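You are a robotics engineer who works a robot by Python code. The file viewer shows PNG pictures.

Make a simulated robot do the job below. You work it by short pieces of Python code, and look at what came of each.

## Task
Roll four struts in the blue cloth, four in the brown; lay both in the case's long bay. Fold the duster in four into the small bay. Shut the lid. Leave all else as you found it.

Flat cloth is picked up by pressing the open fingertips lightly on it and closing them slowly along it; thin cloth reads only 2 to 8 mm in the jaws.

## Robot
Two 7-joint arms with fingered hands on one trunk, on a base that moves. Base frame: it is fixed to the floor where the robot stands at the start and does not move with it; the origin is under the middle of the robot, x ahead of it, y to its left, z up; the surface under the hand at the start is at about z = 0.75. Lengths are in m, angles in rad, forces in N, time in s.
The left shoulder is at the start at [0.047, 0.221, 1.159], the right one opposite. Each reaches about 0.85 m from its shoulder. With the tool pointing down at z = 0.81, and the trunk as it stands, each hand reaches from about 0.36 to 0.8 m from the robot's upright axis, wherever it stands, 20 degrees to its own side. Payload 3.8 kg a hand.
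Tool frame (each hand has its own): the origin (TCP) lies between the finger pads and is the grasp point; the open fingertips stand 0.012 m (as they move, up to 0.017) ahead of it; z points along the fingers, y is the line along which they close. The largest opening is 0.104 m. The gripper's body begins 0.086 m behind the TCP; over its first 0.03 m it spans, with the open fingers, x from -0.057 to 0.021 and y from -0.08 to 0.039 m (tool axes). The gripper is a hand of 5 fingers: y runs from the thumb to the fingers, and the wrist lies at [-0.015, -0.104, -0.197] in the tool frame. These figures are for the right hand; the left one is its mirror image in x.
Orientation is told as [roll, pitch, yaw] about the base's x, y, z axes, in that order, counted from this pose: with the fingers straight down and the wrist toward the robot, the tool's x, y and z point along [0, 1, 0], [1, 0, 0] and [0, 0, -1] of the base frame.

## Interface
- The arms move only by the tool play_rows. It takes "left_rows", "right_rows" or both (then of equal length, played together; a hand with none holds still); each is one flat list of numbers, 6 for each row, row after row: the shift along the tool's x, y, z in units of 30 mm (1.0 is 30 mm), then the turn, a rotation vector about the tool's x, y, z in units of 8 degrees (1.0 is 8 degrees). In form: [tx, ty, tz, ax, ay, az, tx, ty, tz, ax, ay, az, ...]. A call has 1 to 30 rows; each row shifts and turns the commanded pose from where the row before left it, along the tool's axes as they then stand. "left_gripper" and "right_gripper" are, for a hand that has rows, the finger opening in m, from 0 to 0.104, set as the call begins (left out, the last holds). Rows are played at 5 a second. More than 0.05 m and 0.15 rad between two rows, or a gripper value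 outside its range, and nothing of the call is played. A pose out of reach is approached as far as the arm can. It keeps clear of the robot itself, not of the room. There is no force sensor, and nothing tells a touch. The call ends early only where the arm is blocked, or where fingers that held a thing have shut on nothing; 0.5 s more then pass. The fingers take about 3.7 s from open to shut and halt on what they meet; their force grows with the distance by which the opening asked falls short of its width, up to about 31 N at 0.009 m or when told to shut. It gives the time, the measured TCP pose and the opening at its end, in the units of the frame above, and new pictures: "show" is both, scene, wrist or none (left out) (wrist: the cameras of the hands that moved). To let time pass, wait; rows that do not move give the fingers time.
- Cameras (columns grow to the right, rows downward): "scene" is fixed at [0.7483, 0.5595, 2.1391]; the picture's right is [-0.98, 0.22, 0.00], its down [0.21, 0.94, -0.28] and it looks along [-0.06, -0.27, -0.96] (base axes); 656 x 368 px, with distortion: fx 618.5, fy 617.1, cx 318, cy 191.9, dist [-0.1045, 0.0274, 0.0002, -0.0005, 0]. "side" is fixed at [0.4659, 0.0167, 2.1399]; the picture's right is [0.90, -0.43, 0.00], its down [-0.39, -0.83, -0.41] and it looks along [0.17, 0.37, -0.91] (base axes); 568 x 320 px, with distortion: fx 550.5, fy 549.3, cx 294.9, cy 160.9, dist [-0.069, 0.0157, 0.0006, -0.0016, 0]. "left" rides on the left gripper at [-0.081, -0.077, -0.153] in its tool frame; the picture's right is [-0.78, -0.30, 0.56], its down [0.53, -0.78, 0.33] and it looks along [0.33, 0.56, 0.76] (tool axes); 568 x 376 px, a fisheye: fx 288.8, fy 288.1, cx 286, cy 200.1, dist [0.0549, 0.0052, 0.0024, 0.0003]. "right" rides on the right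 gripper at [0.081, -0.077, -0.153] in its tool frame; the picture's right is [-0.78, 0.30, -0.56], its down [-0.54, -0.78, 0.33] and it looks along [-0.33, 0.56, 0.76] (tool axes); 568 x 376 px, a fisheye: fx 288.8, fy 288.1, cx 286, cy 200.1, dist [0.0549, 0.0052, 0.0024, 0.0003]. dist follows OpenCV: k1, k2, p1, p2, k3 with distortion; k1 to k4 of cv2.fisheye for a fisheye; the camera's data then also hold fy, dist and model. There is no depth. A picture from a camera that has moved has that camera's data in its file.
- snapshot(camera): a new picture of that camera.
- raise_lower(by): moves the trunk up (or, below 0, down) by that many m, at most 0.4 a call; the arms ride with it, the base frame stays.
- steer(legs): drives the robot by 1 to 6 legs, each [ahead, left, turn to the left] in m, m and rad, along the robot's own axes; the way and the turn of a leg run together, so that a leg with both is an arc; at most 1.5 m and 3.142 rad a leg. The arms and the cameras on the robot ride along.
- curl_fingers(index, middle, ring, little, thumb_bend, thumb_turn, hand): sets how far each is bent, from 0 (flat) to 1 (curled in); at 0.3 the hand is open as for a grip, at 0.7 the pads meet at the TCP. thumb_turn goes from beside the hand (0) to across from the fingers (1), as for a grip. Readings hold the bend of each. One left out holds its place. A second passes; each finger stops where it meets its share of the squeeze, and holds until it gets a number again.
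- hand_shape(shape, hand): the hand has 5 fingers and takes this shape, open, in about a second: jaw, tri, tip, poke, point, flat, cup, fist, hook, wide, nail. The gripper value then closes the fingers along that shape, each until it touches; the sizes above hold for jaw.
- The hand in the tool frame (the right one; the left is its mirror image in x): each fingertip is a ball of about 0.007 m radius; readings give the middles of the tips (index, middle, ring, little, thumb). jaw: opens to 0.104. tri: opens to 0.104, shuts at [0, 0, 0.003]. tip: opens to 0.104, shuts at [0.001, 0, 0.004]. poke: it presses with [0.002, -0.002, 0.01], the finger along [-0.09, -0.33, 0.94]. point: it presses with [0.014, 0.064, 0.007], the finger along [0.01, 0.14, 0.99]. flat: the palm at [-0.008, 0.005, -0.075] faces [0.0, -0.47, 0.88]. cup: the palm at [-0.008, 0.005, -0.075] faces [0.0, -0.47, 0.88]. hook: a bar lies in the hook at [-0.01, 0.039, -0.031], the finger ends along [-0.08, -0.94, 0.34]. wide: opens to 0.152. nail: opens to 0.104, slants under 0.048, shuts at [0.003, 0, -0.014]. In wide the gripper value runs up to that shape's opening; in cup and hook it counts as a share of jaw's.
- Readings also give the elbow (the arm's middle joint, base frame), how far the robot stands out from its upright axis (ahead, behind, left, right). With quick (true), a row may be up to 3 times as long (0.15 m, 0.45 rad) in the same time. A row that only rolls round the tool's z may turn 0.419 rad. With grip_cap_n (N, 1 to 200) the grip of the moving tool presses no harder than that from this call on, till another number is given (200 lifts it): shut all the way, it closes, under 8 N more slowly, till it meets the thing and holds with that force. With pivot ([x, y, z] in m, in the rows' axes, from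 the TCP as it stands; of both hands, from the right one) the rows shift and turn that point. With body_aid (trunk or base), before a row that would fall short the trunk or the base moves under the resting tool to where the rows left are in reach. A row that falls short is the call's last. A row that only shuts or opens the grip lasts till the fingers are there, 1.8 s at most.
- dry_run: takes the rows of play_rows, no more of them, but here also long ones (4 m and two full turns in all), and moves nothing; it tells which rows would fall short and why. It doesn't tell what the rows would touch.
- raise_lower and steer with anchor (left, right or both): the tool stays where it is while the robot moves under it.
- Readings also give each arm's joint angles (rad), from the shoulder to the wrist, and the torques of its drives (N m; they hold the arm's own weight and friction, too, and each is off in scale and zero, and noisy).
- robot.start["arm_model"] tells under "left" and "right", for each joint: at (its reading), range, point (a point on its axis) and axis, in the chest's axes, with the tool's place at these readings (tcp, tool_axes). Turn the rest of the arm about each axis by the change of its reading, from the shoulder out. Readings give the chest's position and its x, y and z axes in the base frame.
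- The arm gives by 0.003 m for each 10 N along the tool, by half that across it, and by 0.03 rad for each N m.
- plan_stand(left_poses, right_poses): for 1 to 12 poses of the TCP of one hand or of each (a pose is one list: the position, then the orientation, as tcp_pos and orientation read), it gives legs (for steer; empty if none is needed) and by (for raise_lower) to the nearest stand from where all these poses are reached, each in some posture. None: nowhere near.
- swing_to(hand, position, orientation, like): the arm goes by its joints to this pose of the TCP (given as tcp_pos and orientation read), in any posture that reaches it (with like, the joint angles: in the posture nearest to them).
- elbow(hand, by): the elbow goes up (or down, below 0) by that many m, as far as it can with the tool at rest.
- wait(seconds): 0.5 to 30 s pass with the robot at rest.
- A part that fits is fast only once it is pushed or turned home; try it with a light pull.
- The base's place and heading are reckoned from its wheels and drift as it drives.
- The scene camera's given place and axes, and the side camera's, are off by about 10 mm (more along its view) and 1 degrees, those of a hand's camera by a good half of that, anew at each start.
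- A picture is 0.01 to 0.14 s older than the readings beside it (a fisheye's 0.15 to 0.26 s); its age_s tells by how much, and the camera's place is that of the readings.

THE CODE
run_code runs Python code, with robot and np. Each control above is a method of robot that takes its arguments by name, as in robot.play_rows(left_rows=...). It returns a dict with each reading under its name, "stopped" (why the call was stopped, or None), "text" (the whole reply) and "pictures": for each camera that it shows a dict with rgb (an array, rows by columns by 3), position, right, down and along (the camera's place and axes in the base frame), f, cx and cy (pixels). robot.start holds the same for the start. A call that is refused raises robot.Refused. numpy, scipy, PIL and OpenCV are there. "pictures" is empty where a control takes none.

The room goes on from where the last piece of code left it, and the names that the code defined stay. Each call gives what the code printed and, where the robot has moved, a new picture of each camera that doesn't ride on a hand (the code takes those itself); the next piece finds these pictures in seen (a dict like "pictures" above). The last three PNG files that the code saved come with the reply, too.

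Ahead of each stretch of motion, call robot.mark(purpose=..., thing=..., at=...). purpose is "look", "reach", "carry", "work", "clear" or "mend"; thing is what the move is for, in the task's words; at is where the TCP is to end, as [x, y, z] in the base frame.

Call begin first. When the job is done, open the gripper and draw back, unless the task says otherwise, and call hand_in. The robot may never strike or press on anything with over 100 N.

Request:
begin()

```text
The code runs in /workdir/runs/start0.
time_s: 0.0
left_tcp_pos: [0.4114, 0.3998, 1.0367]
left_orientation: [0.0, 0.005, -0.003]
left_gripper_width: 0.1038
left_shape: jaw
left_bend: [0.3, 0.3, 0.3, 0.3, 0.3, 0.97]
left_fingertips: [[-0.0064, 0.0583, 0.0029], [0.0108, 0.0589, 0.0042], [0.0276, 0.0594, 0.0006], [0.0436, 0.0568, -0.0199], [-0.0002, -0.0595, 0.0018]]
left_joint angles: [-0.257, 1.208, 0.815, 2.206, 1.281, -1.492, 0.351]
left_joint torques: [5.68, 9.79, 6.57, 0.87, -0.38, 0.7, 0.0]
left_elbow: [0.0338, 0.5021, 1.0732]
right_tcp_pos: [0.425, 0.0654, 1.098]
right_orientation: [-0.004, 0.002, 0.002]
right_gripper_width: 0.1038
right_shape: jaw
right_bend: [0.3, 0.3, 0.3, 0.3, 0.3, 0.97]
right_fingertips: [[0.006, 0.0578, 0.003], [-0.011, 0.0593, 0.0045], [-0.0275, 0.0595, -0.0001], [-0.0424, 0.0571, -0.0197], [0.0002, -0.0584, 0.0022]]
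right_joint angles: [2.101, 0.295, -1.515, 1.902, -1.796, 1.632, -1.552]
right_joint torques: [12.23, 1.69, 6.9, -1.8, -0.96, -0.04, 0.35]
right_elbow: [0.311, -0.2781, 1.2729]
trunk travel left (down, up): [-0.236, 0.221]
robot x, y, heading: [-0.0007, 0.0005, -0.0]
stands out: [0.5, 0.32, 0.57, 0.33]
chest position: [0.0075, 0.0003, 1.1634]
chest axes: [[0.9917, 0.0, -0.1285], [0.0, 1.0, -0.0001], [0.1285, 0.0001, 0.9917]]
at 0 s; pictures: scene, side
```

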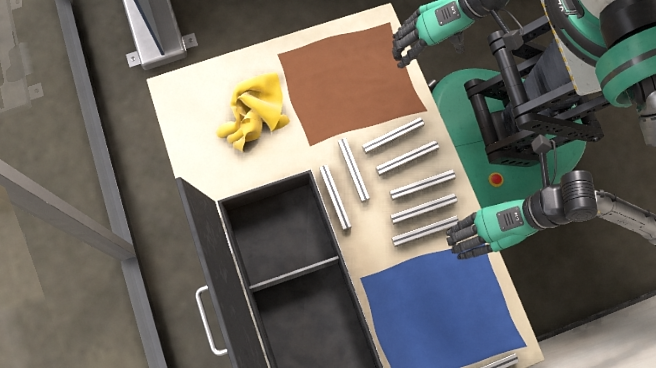

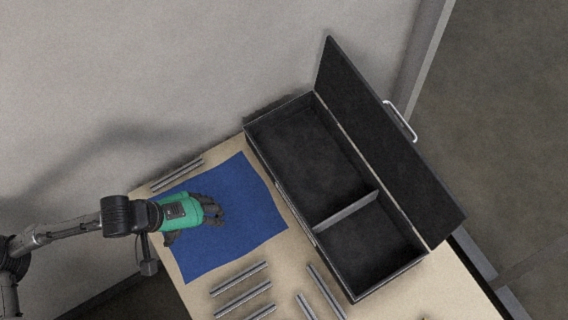

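```python
import numpy as np, cv2, json
from PIL import Image
print(robot.start.keys())
print(robot.start.get('arm_model'))
P=robot.start['pictures']
for k,v in P.items():
    print(k,{kk:vv for kk,vv in v.items() if kk!='rgb'}, v['rgb'].shape)
def save(rgb,name,s=2):
    im=cv2.resize(rgb,None,fx=s,fy=s,interpolation=cv2.INTER_CUBIC)
    Image.fromarray(im).save(name)
save(P['scene']['rgb'],'scene.png',2.5)
save(P['side']['rgb'],'side.png',2.8)
l=robot.snapshot(camera='left'); r=robot.snapshot(camera='right')
print(l.keys()); print(l['text'])
L=l['pictures']['left'];R=r['pictures']['right']
print({kk:vv for kk,vv in L.items() if kk!='rgb'})
save(np.vstack([L['rgb'],R['rgb']]),'hands.png',2)
```

```text
dict_keys(['stopped', 'text', 'time_s', 'left_tcp_pos', 'left_orientation', 'left_gripper_width', 'left_shape', 'left_bend', 'left_fingertips', 'left_joint angles', 'left_joint torques', 'left_elbow', 'right_tcp_pos', 'right_orientation', 'right_gripper_width', 'right_shape', 'right_bend', 'right_fingertips', 'right_joint angles', 'right_joint torques', 'right_elbow', 'trunk travel left (down, up)', 'robot x, y, heading', 'stands out', 'chest position', 'chest axes', 'pictures', 'arm_model'])
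{'left': {'at': [-0.25621, 1.20724, 0.81559, 2.20575, 1.28037, -1.49173, 0.35151], 'range': [[-1.15192, 2.96706], [-0.40143, 2.56563], [-2.56563, 2.56563], [0.03491, 2.51327], [-2.86234, 2.86234], [-2.00713, 2.00713], [-3.00197, 3.00197]], 'point': [[0.0397, 0.1519, 0.0003], [0.0397, 0.221, 0.0003], [0.0318, 0.3028, -0.0299], [0.0381, 0.5016, -0.0858], [0.1268, 0.4921, -0.0231], [0.2888, 0.4149, 0.1094], [0.327, 0.4148, 0.0699]], 'axis': [[0.0, -1.0, -0.0001], [0.9674, 0.0, -0.2532], [0.0901, -0.9347, 0.344], [0.5423, -0.2437, -0.8041], [-0.726, 0.3459, -0.5944], [-0.25, -0.9379, -0.2405], [-0.696, 0.0014, 0.7181]], 'slides': [False, False, False, False, False, False, False], 'tcp': [0.4168, 0.3997, -0.0734], 'tool_axes': [[0.003, 1.0, 0.0009], [0.9923, -0.0031, 0.1237], [0.1237, 0.0005, -0.9923]]}, 'right': {'at': [2.1012, 0.29444, -1.51564, 1.90206, -1.79629, 1.63241, -1.55142], 'range': [[-1.15192, 2.96706], [-0.40143, 2.56563], [-2.56563, 2.56563], [0.03491, 2.51327], [-2.86234, 2.86234], [-2.00713, 2.00713], [-3.00197, 3.00197]], 'point': [[0.0397, -0.1522, 0.0002], [0.0397, -0.2212, 0.0002], [0.1121, -0.2467, 0.0426], [0.2873, -0.2777, 0.1474], [0.3064, -0.1719, 0.1655], [0.2934, 0.0506, 0.1714], [0.3318, 0.0505, 0.1321]], 'axis': [[0.0, -1.0, -0.0001], [0.506, 0.0001, -0.8625], [0.8254, -0.2902, 0.4842], [-0.5191, -0.0529, 0.8531], [-0.0585, 0.9979, 0.0263], [-0.7151, -0.0235, -0.6987], [0.6989, -0.0018, -0.7152]], 'slides': [False, False, False, False, False, False, False], 'tcp': [0.4221, 0.0651, -0.011], 'tool_axes': [[-0.0017, 1.0, -0.0043], [0.9918, 0.0023, 0.1277], [0.1277, -0.004, -0.9918]]}}
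scene {'position': array([0.7483, 0.5595, 2.1391]), 'right': array([-0.9762,  0.2169,  0.    ]), 'down': array([ 0.2084,  0.9378, -0.2776]), 'along': array([-0.0602, -0.271 , -0.9607]), 'f': 618.5, 'cx': 318.0, 'cy': 191.9, 'fy': 617.1, 'dist': array([-0.1045,  0.0274,  0.0002, -0.0005,  0.    ]), 'model': 'radial', 'age_s': 0.069} (368, 656, 3)
right {'position': array([0.3467, 0.1471, 1.2501]), 'right': array([ 0.2997, -0.7721,  0.5605]), 'down': array([-0.7755, -0.5393, -0.3284]), 'along': array([ 0.5558, -0.3362, -0.7603]), 'f': 288.8, 'cx': 286.0, 'cy': 200.1, 'fy': 288.1, 'dist': array([0.0549, 0.0052, 0.0024, 0.0003]), 'model': 'fisheye', 'age_s': 0.233} (376, 568, 3)
left {'position': array([0.3352, 0.319 , 1.1901]), 'right': array([-0.3005, -0.776 , -0.5545]), 'down': array([-0.7778,  0.5358, -0.3284]), 'along': array([ 0.5521,  0.3326, -0.7647]), 'f': 288.8, 'cx': 286.0, 'cy': 200.1, 'fy': 288.1, 'dist': array([0.0549, 0.0052, 0.0024, 0.0003]), 'model': 'fisheye', 'age_s': 0.164} (376, 568, 3)
side {'position': array([0.4659, 0.0167, 2.1399]), 'right': array([ 0.9045, -0.4265,  0.    ]), 'down': array([-0.3897, -0.8264, -0.4064]), 'along': array([ 0.1733,  0.3676, -0.9137]), 'f': 550.5, 'cx': 294.9, 'cy': 160.9, 'fy': 549.3, 'dist': array([-0.069 ,  0.0157,  0.0006, -0.0016,  0.    ]), 'model': 'radial', 'age_s': 0.077} (320, 568, 3)
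dict_keys(['stopped', 'text', 'taken', 'pictures'])
taken
{'position': array([0.3352, 0.319 , 1.1901]), 'right': array([-0.3005, -0.776 , -0.5545]), 'down': array([-0.7778,  0.5358, -0.3284]), 'along': array([ 0.5521,  0.3326, -0.7647]), 'f': 288.8, 'cx': 286.0, 'cy': 200.1, 'fy': 288.1, 'dist': array([0.0549, 0.0052, 0.0024, 0.0003]), 'model': 'fisheye', 'age_s': 0.164}
at 0 s; pictures: scene.png, side.png, hands.png
```

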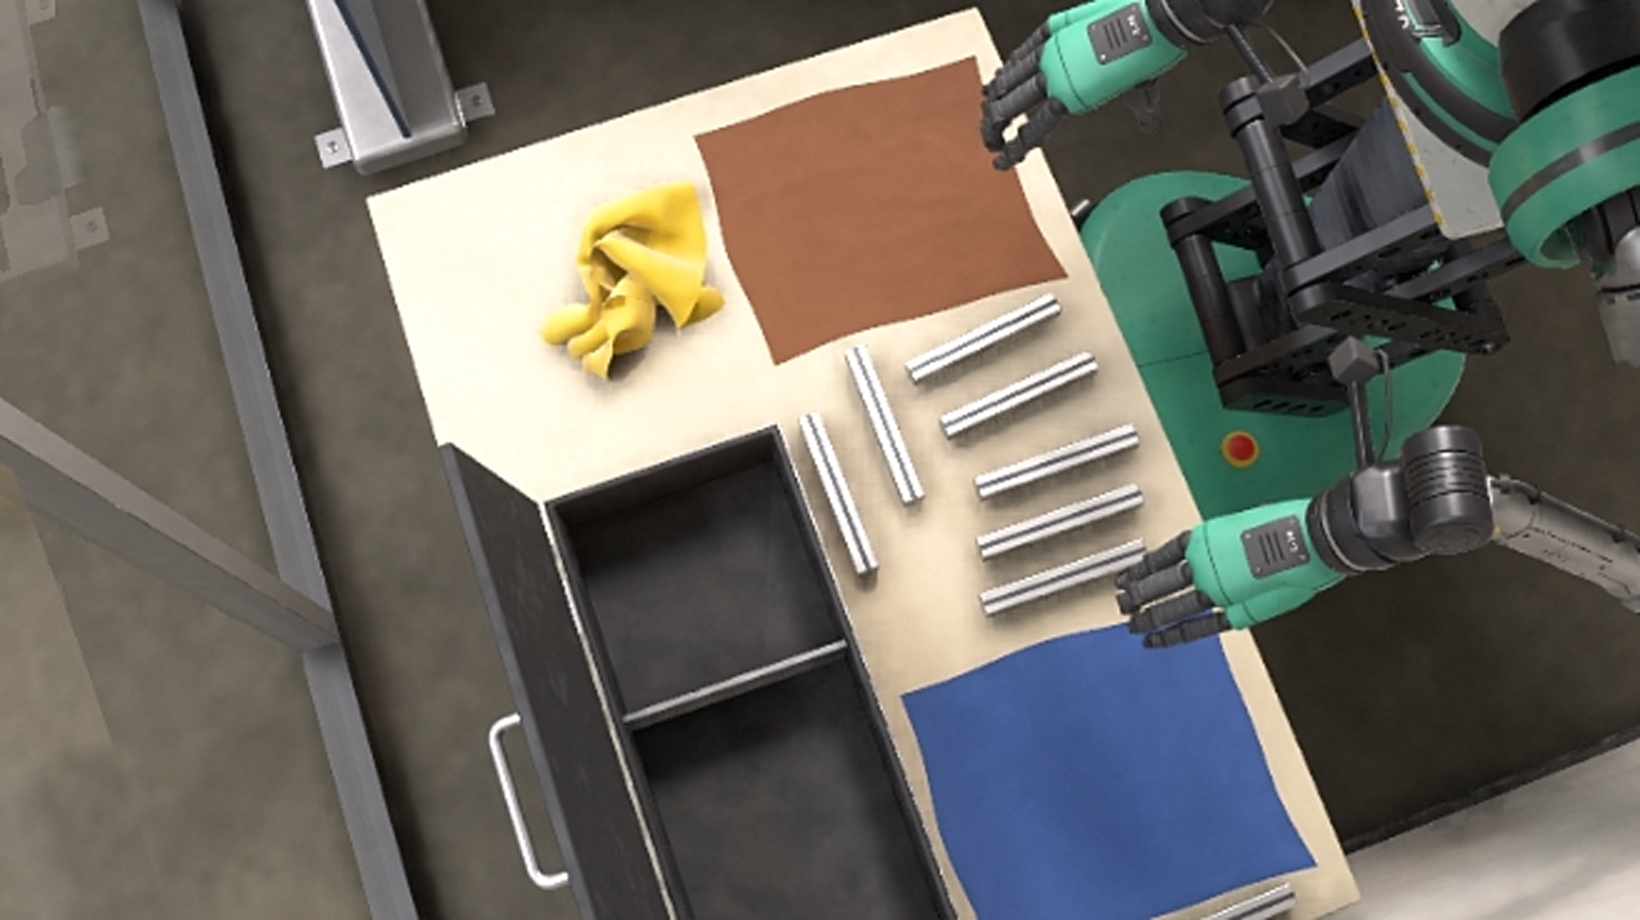

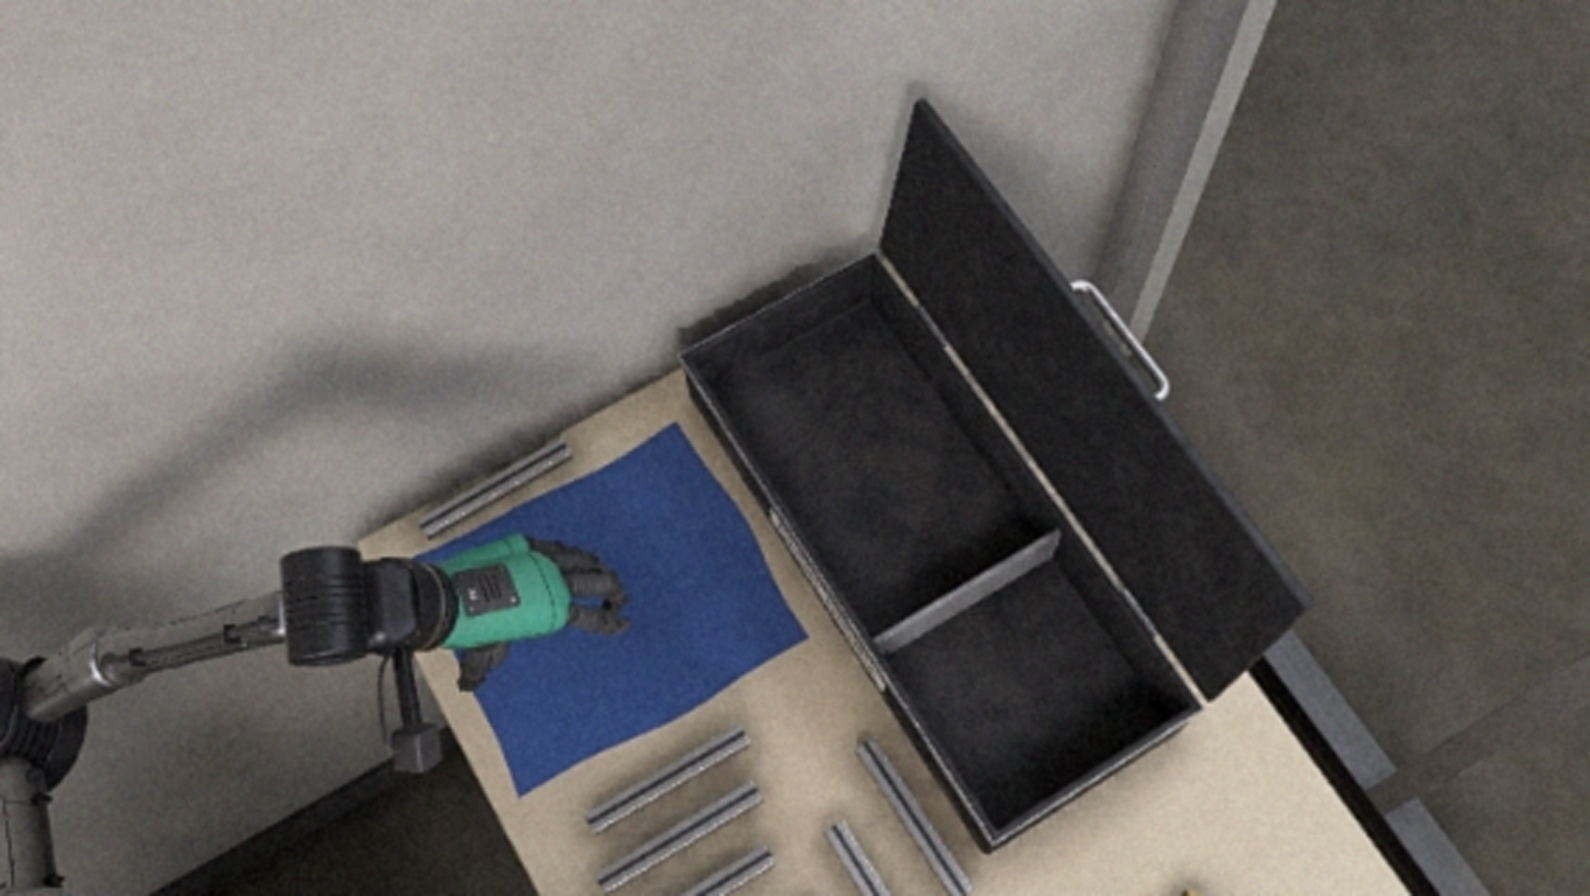

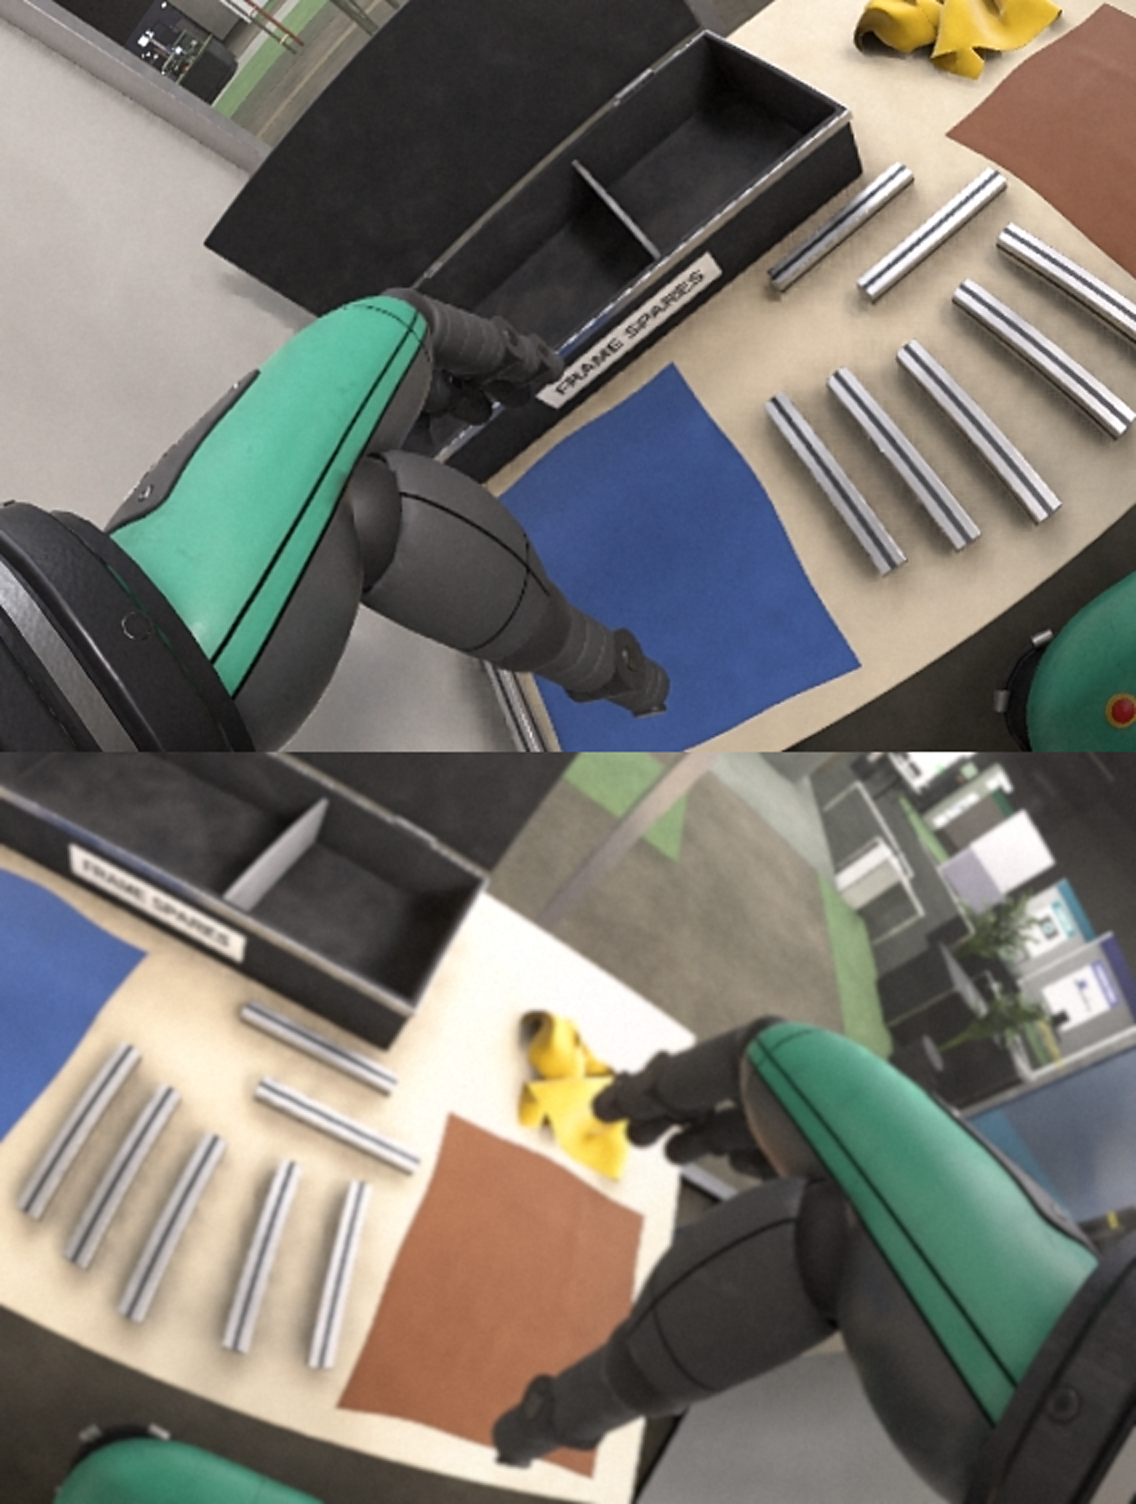

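```python
from scipy.spatial.transform import Rotation as Rot
def Rc(c): return np.stack([c['right'],c['down'],c['along']],0)
def proj(c,X):
    X=np.asarray(X,float); sh=X.shape[:-1]
    p=(X.reshape(-1,3)-c['position'])@Rc(c).T
    d=c['dist']
    if c['model']=='fisheye':
        r=np.hypot(p[:,0],p[:,1]); th=np.arctan2(r,p[:,2])
        td=th*(1+d[0]*th**2+d[1]*th**4+d[2]*th**6+d[3]*th**8)
        x=td*p[:,0]/np.maximum(r,1e-9); y=td*p[:,1]/np.maximum(r,1e-9)
    else:
        a=p[:,0]/p[:,2]; b=p[:,1]/p[:,2]; r2=a*a+b*b
        k=1+d[0]*r2+d[1]*r2**2+d[4]*r2**3
        x=a*k+2*d[2]*a*b+d[3]*(r2+2*a*a); y=b*k+d[2]*(r2+2*b*b)+2*d[3]*a*b
    return np.stack([c['f']*x+c['cx'],c['fy']*y+c['cy']],-1).reshape(*sh,2)
def ray(c,uv):
    uv=np.asarray(uv,float).reshape(-1,1,2)
    K=np.array([[c['f'],0,c['cx']],[0,c['fy'],c['cy']],[0,0,1]])
    if c['model']=='fisheye':
        xd=(uv[:,0,0]-c['cx'])/c['f']; yd=(uv[:,0,1]-c['cy'])/c['fy']; td=np.hypot(xd,yd); th=td.copy(); d=c['dist']
        for _ in range(20): th=td/(1+d[0]*th**2+d[1]*th**4+d[2]*th**6+d[3]*th**8)
        v=np.stack([np.sin(th)*xd/np.maximum(td,1e-9),np.sin(th)*yd/np.maximum(td,1e-9),np.cos(th)],-1)
    else:
        n=cv2.undistortPoints(uv,K,np.array(c['dist'])).reshape(-1,2)
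        v=np.c_[n,np.ones(len(n))]; v/=np.linalg.norm(v,axis=1,keepdims=True)
    return v@Rc(c)
def onz(c,uv,z):
    v=ray(c,uv); t=(z-c['position'][2])/v[:,2]
    return (c['position']+v*t[:,None]).squeeze()
def tri(obs):
    A=np.zeros((3,3));b=np.zeros(3)
    for c,uv in obs:
        v=ray(c,uv)[0]; M=np.eye(3)-np.outer(v,v); A+=M; b+=M@c['position']
    X=np.linalg.solve(A,b)
    return X,[np.round(proj(c,X)-uv,1) for c,uv in obs]
def ortho(c,z=0.75,xr=(0.2,1.1),yr=(-0.4,0.85),res=0.001,grid=0.05,label=True):
    # up = +x, left = +y
    xs=np.arange(xr[1],xr[0],-res); ys=np.arange(yr[1],yr[0],-res)
    X,Y=np.meshgrid(xs,ys,indexing='ij')
    uv=proj(c,np.stack([X,Y,np.full_like(X,z)],-1)).astype(np.float32)
    im=cv2.remap(c['rgb'],uv[...,0],uv[...,1],cv2.INTER_CUBIC)
    if grid:
        ov=im.copy()
        for x in np.arange(np.ceil(xr[0]/grid)*grid,xr[1],grid):
            r=int(round((xr[1]-x)/res)); cv2.line(ov,(0,r),(im.shape[1],r),(0,255,255),1)
        for y in np.arange(np.ceil(yr[0]/grid)*grid,yr[1],grid):
            cc=int(round((yr[1]-y)/res)); cv2.line(ov,(cc,0),(cc,im.shape[0]),(0,255,255),1)
        im=cv2.addWeighted(im,0.75,ov,0.25,0)
        if label:
            for x in np.arange(np.ceil(xr[0]/grid)*grid,xr[1],grid):
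                r=int(round((xr[1]-x)/res)); cv2.putText(im,'%.2f'%x,(2,r-2),0,0.4,(255,0,0),1)
            for y in np.arange(np.ceil(yr[0]/grid)*grid,yr[1],grid):
                cc=int(round((yr[1]-y)/res)); cv2.putText(im,'%.2f'%y,(cc-14,12),0,0.4,(255,0,0),1)
    return im
S0=P['scene'];D0=P['side'];L0=L;R0=R
Image.fromarray(ortho(S0)).save('o1.png')
Image.fromarray(ortho(D0)).save('o2.png')
Image.fromarray(ortho(L0)).save('o3.png')
```

```text
at 0 s; pictures: o1.png, o2.png, o3.png
```

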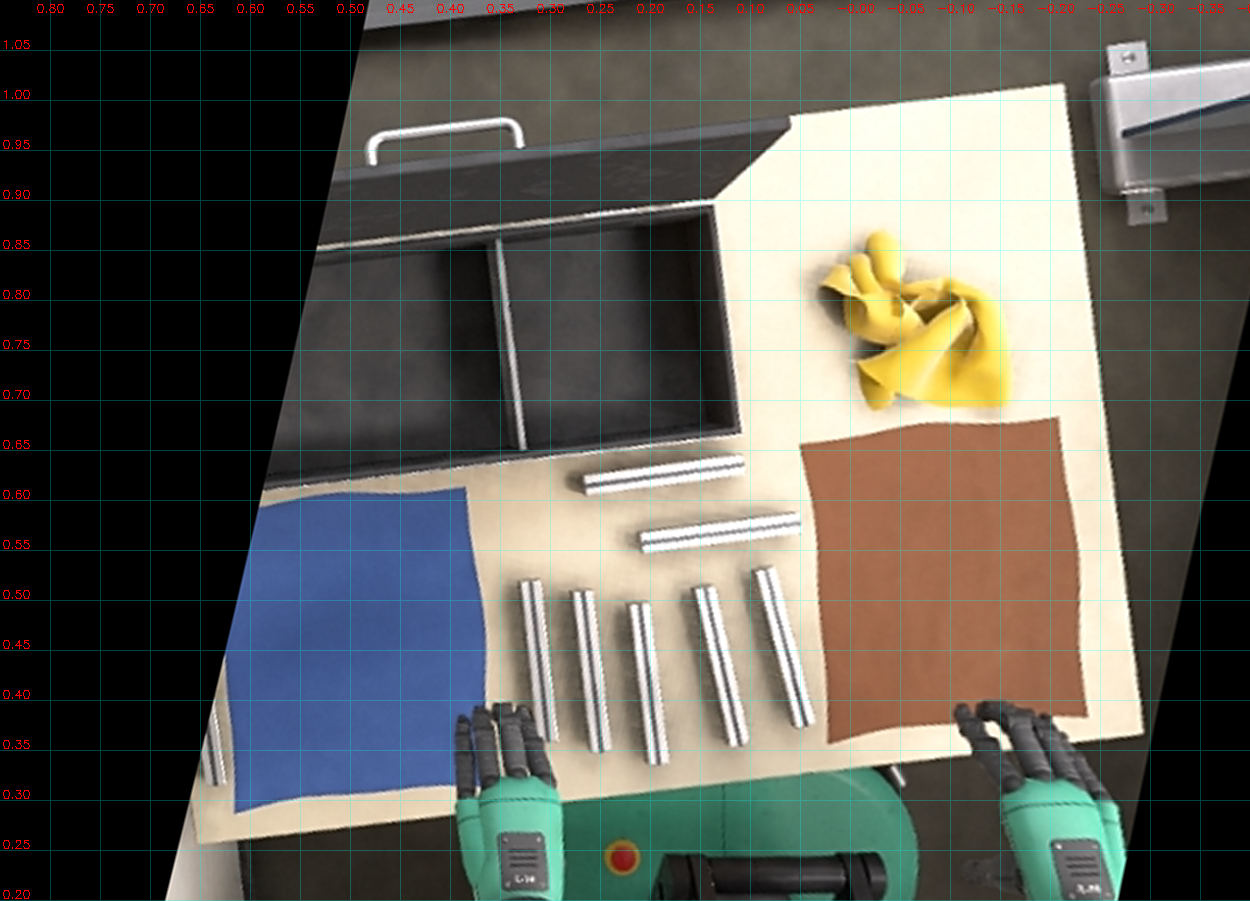

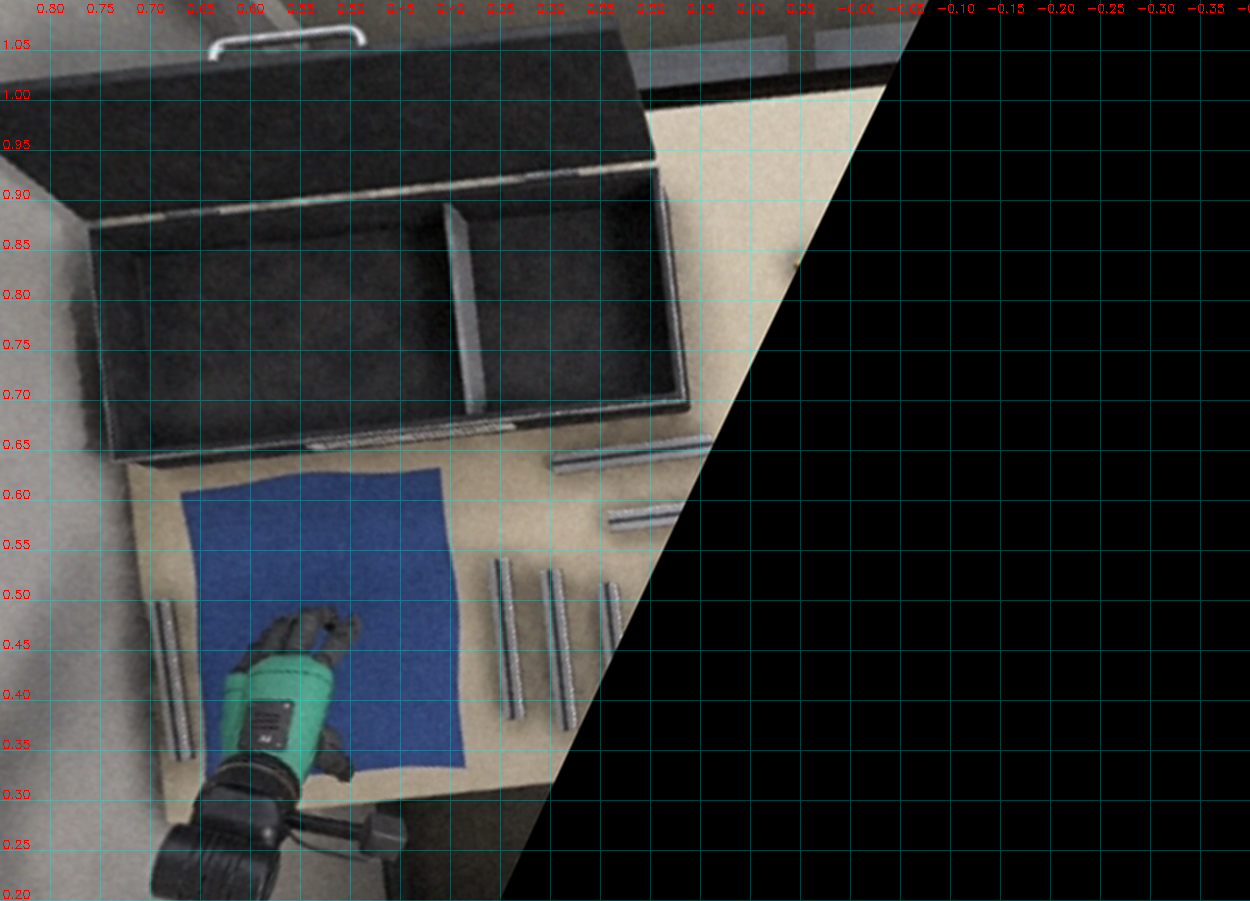

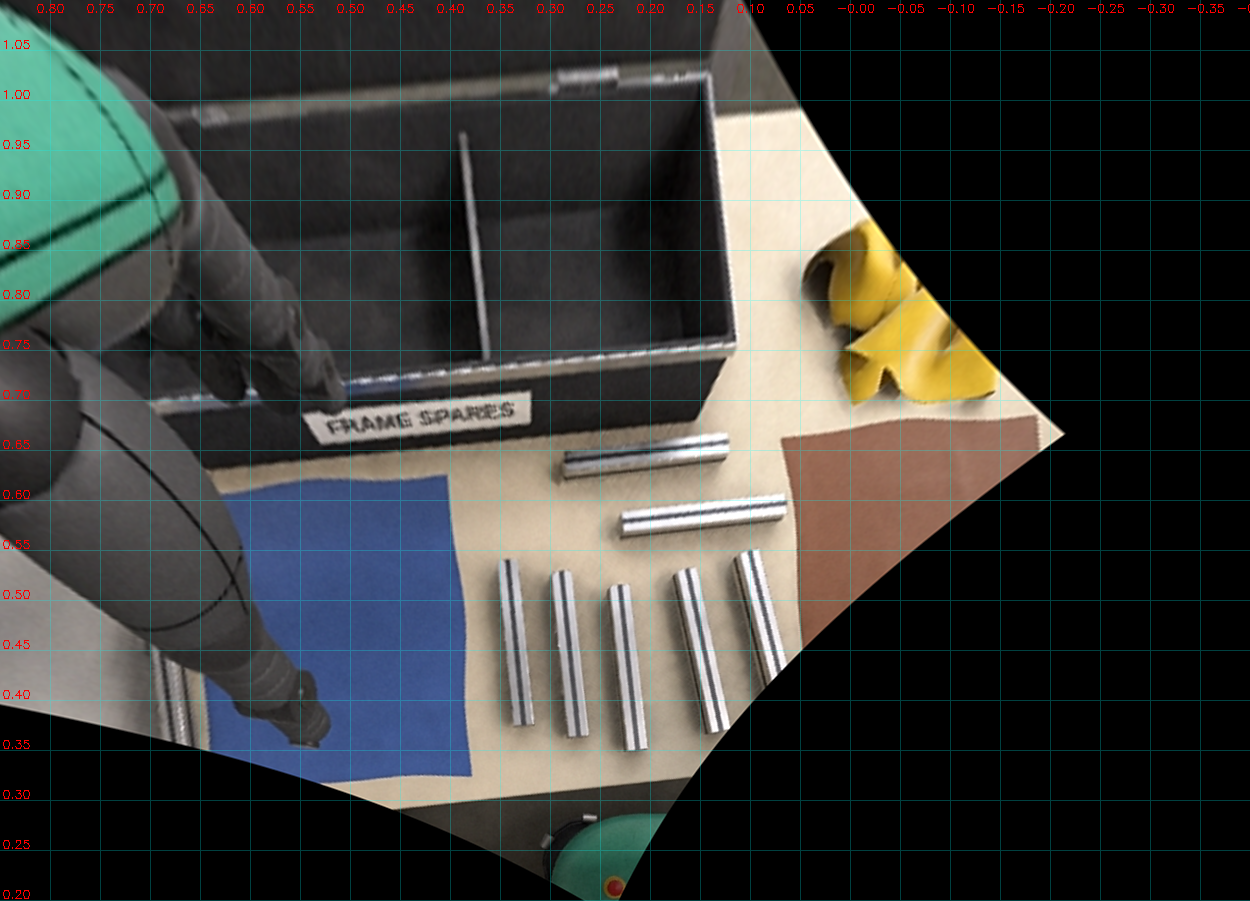

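```python
def snap(cam,n=1):
    ims=[];c=None
    for i in range(n):
        c=robot.snapshot(camera=cam)['pictures'][cam]; ims.append(c['rgb'].astype(np.float32))
    c=dict(c); c['rgb']=np.clip(np.mean(ims,0)+0.5,0,255).astype(np.uint8); c['name']=cam
    return c
S0=snap('scene',6);D0=snap('side',8);L0=snap('left',6);R0=snap('right',6)
def u(p,s,dy=0): return ((p[0]+.5)/s-.5,(p[1]-dy+.5)/s-.5)
pts={'S':{'brFL':(777,365),'brFR':(695,135),'brNR':(975,57),'brNL':(1068,277),'blFR':(902,695),'blNL':(1316,866),'tFR':(367,199),'tNR':(977,8),'tNL':(1361,900),'cNR':(779,425),'cFR':(545,505),'dN':(846,645),'dF':(625,720),'lidR':(452,443)},
'D':{'blFR':(808,636),'blFL':(677,423),'blNR':(519,797),'tNL':(358,541),'cNR':(992,842),'cFR':(1202,708),'cNL':(681,356),'cFL':(877,252),'dN':(876,642),'dF':(1058,531),'lidR':(1303,605),'lidL':(918,100),'cbNR':(988,853)},
'L':{'blFR':(673,363),'blNR':(861,665),'brFL':(946,134),'cNR':(850,112),'cFR':(706,32),'cbNR':(862,172),'dF':(575,162),'lidL':(205,243)},
'R':{'blFR':(148,953),'brFL':(450,1112),'brFR':(644,1216),'brNR':(593,1478),'brNL':(337,1406),'cNR':(414,1010),'cFR':(487,880),'cbNR':(388,1050),'dF':(326,800)}}
sc={'S':(2.5,0),'D':(2.8,0),'L':(2,0),'R':(2,752)}
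cams={'S':S0,'D':D0,'L':L0,'R':R0}
obs={k:{n:u(p,*sc[k]) for n,p in v.items()} for k,v in pts.items()}
def tiles(items,w=10,s=9,cols=7,gam=0.7):
    T=[]
    for c,uv,name in items:
        M=np.array([[s,0,(w-uv[0])*s],[0,s,(w-uv[1])*s]],np.float32)
        t=cv2.warpAffine(c['rgb'],M,(2*w*s,2*w*s),flags=cv2.INTER_CUBIC)
        t=(255*(t/255.)**gam).astype(np.uint8)
        cv2.drawMarker(t,(w*s,w*s),(255,0,0),cv2.MARKER_CROSS,10,1); cv2.putText(t,name,(2,12),0,0.45,(0,255,0),1)
        t[-1]=0;t[:,-1]=0
        T.append(t)
    while len(T)%cols: T.append(np.zeros_like(T[0]))
    return np.vstack([np.hstack(T[i:i+cols]) for i in range(0,len(T),cols)])
Image.fromarray(tiles([(cams[k],uv,k+':'+n) for k in obs for n,uv in obs[k].items()],cols=8)).save('t.png')
Image.fromarray(ortho(R0)).save('o3.png')
```

```text
at 0 s; pictures: t.png, o3.png
```

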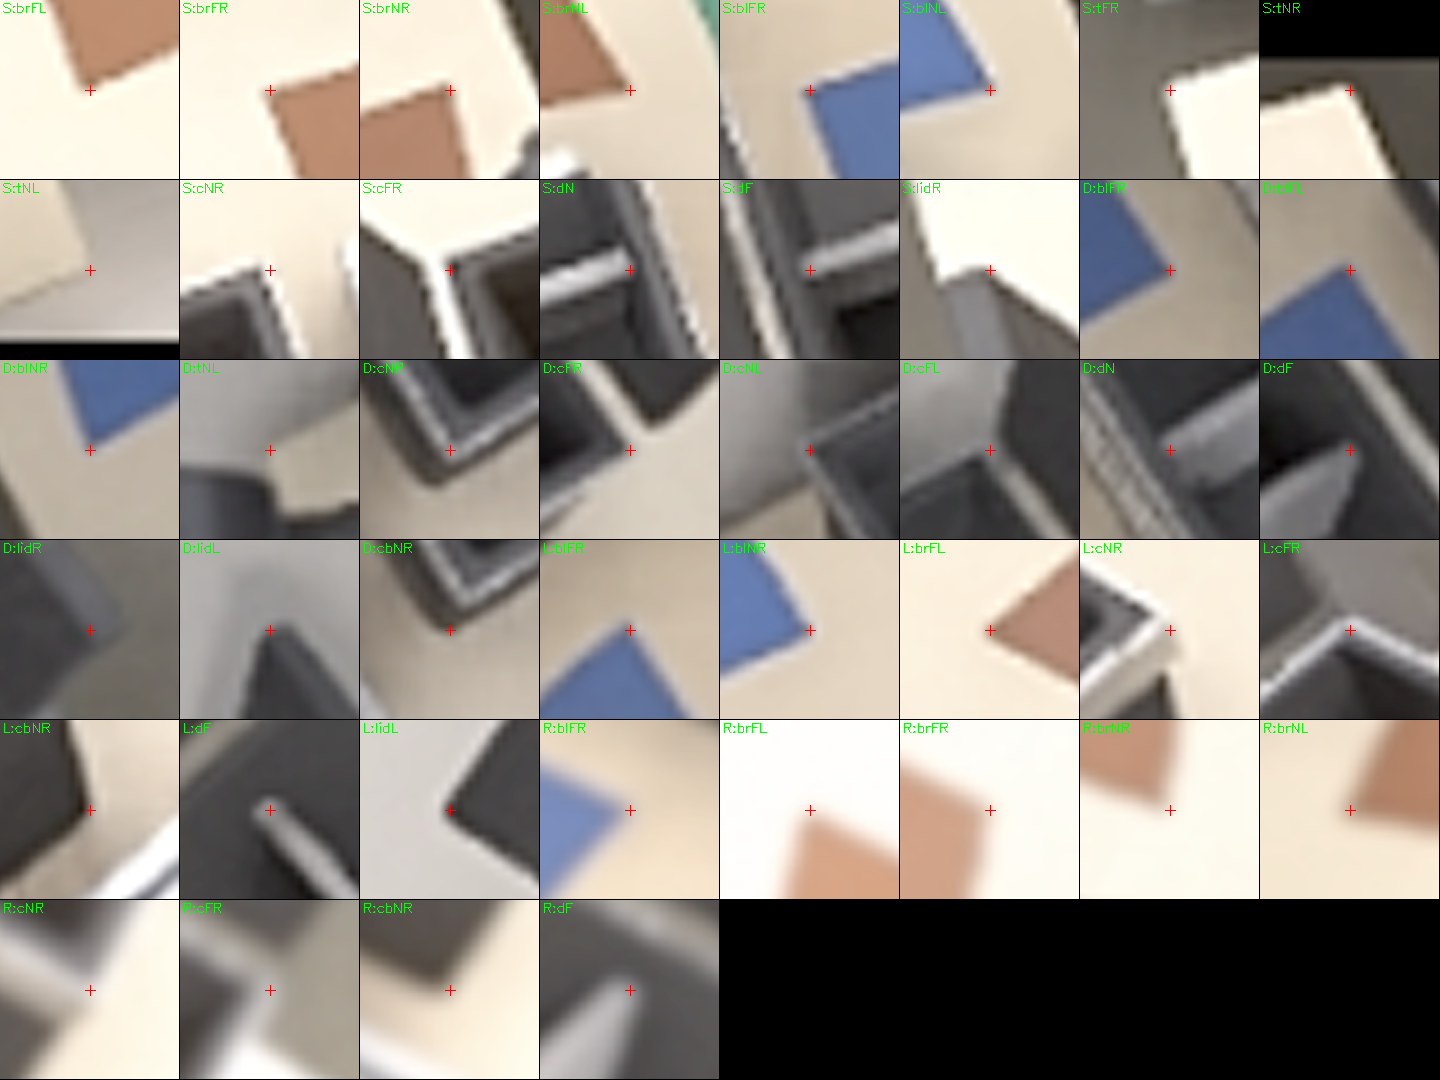

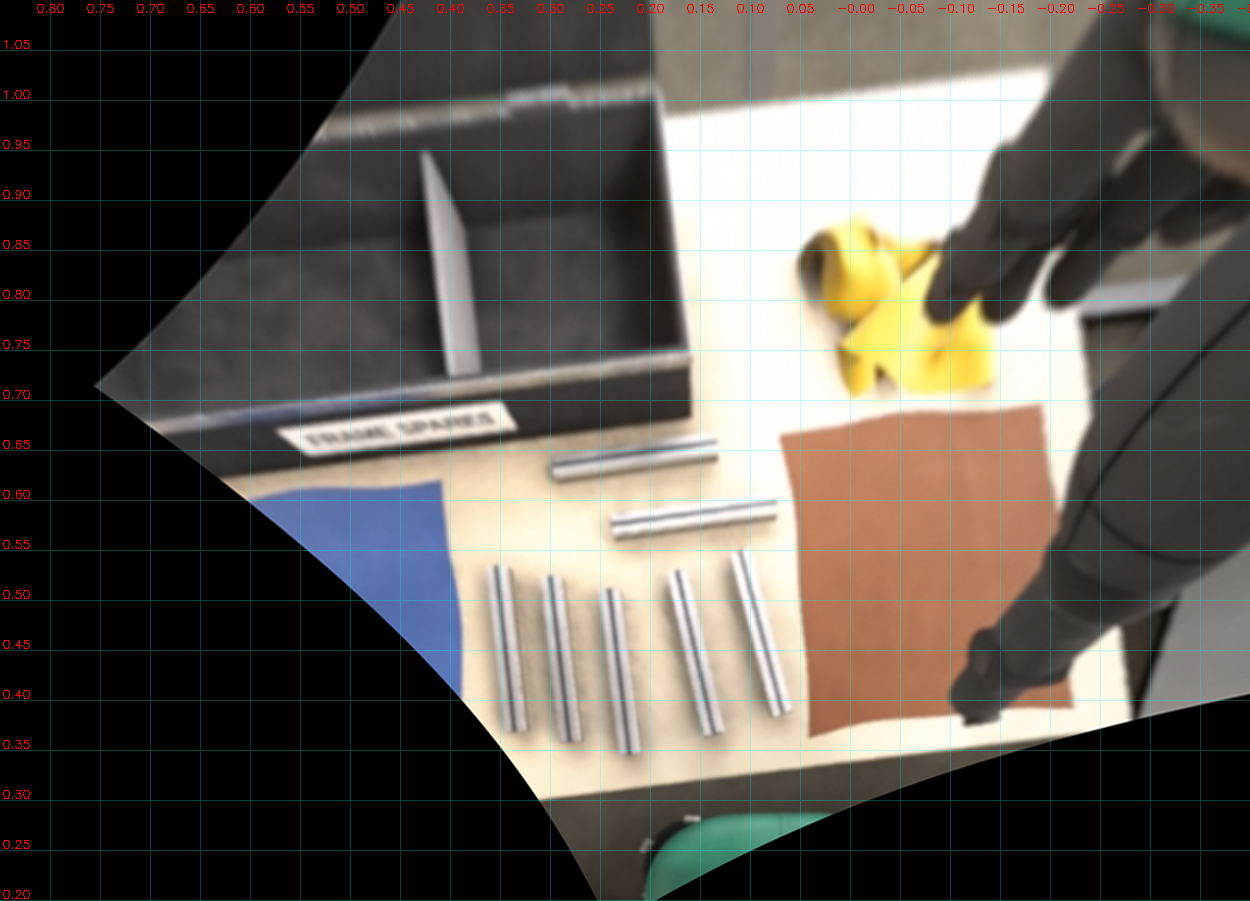

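```python
def adj(k,n,dx,dy,s=9): obs[k][n]=(obs[k][n][0]+dx/s,obs[k][n][1]+dy/s)
for a in [('S','brFL',-2,3),('S','brFR',-2,1),('S','brNR',0,-2),('S','brNL',1,1),('S','blFR',-4,1),('S','blNL',0,1),('S','tFR',-6,-5),('S','tNR',3,-6),('S','tNL',0,-2),('S','cNR',3,-13),('S','cFR',-3,-3),('S','dN',0,-10),('S','dF',-4,-2),('S','lidR',-5,-2),
 ('D','blFR',0,2),('D','blFL',-2,-6),('D','blNR',0,2),('D','cNR',-2,15),('D','cFR',1,2),('D','cNL',-5,-2),('D','dN',-8,-5),('D','dF',4,-4),('D','lidR',4,8),('D','lidL',-3,-3),('D','cbNR',-3,3),
 ('L','blFR',-2,-4),('L','blNR',0,1),('L','brFL',-1,1),('L','cNR',0,-9),('L','cFR',0,-10),('L','cbNR',0,0),('L','dF',-6,-5),('L','lidL',-5,0),
 ('R','blFR',-4,1),('R','brFL',-4,0),('R','brFR',0,-2),('R','brNR',-4,-3),('R','brNL',-5,4),('R','cNR',2,2),('R','cFR',5,-5),('R','cbNR',-4,-2),('R','dF',2,-8)]: adj(*a)
def fo(c,col,row): return tuple(proj(c,np.array([1.1-row*.001,0.85-col*.001,0.75])))
so={'S':{'1f':(530,580),'1n':(546,741),'2f':(581,591),'2n':(599,751),'3f':(640,603),'3n':(658,764),'4f':(705,587),'4n':(738,744),'5f':(763,568),'5n':(805,726),'6l':(641,542),'6r':(800,522),'7l':(585,485),'7r':(743,464),'8n':(217,785)},
'D':{'1f':(498,559),'1n':(513,719),'2f':(549,570),'2n':(566,730),'3f':(608,582),'6l':(608,520),'7l':(551,463),'8f':(161,600),'8n':(181,760)},
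'L':{'1f':(508,560),'1n':(523,724),'2f':(561,571),'2n':(577,736),'3f':(620,585),'3n':(636,750),'4f':(686,570),'4n':(719,731),'5f':(749,551),'6l':(621,521),'6r':(786,504),'7l':(564,459),'7r':(728,441)},
'R':{'1f':(496,566),'1n':(512,731),'2f':(549,576),'2n':(568,741),'3f':(609,589),'3n':(628,753),'4f':(676,571),'4n':(711,734),'5f':(737,551),'5n':(780,714),'6l':(611,524),'6r':(776,503),'7l':(551,466),'7r':(717,442)}}
for k in so:
    for n,p in so[k].items(): obs[k]['s'+n]=fo(cams[k],*p)
Image.fromarray(tiles([(cams[k],uv,k+':'+n) for k in obs for n,uv in obs[k].items() if n[0]=='s'],cols=9,gam=1.3)).save('t.png')
```

```text
at 0 s; pictures: t.png
```

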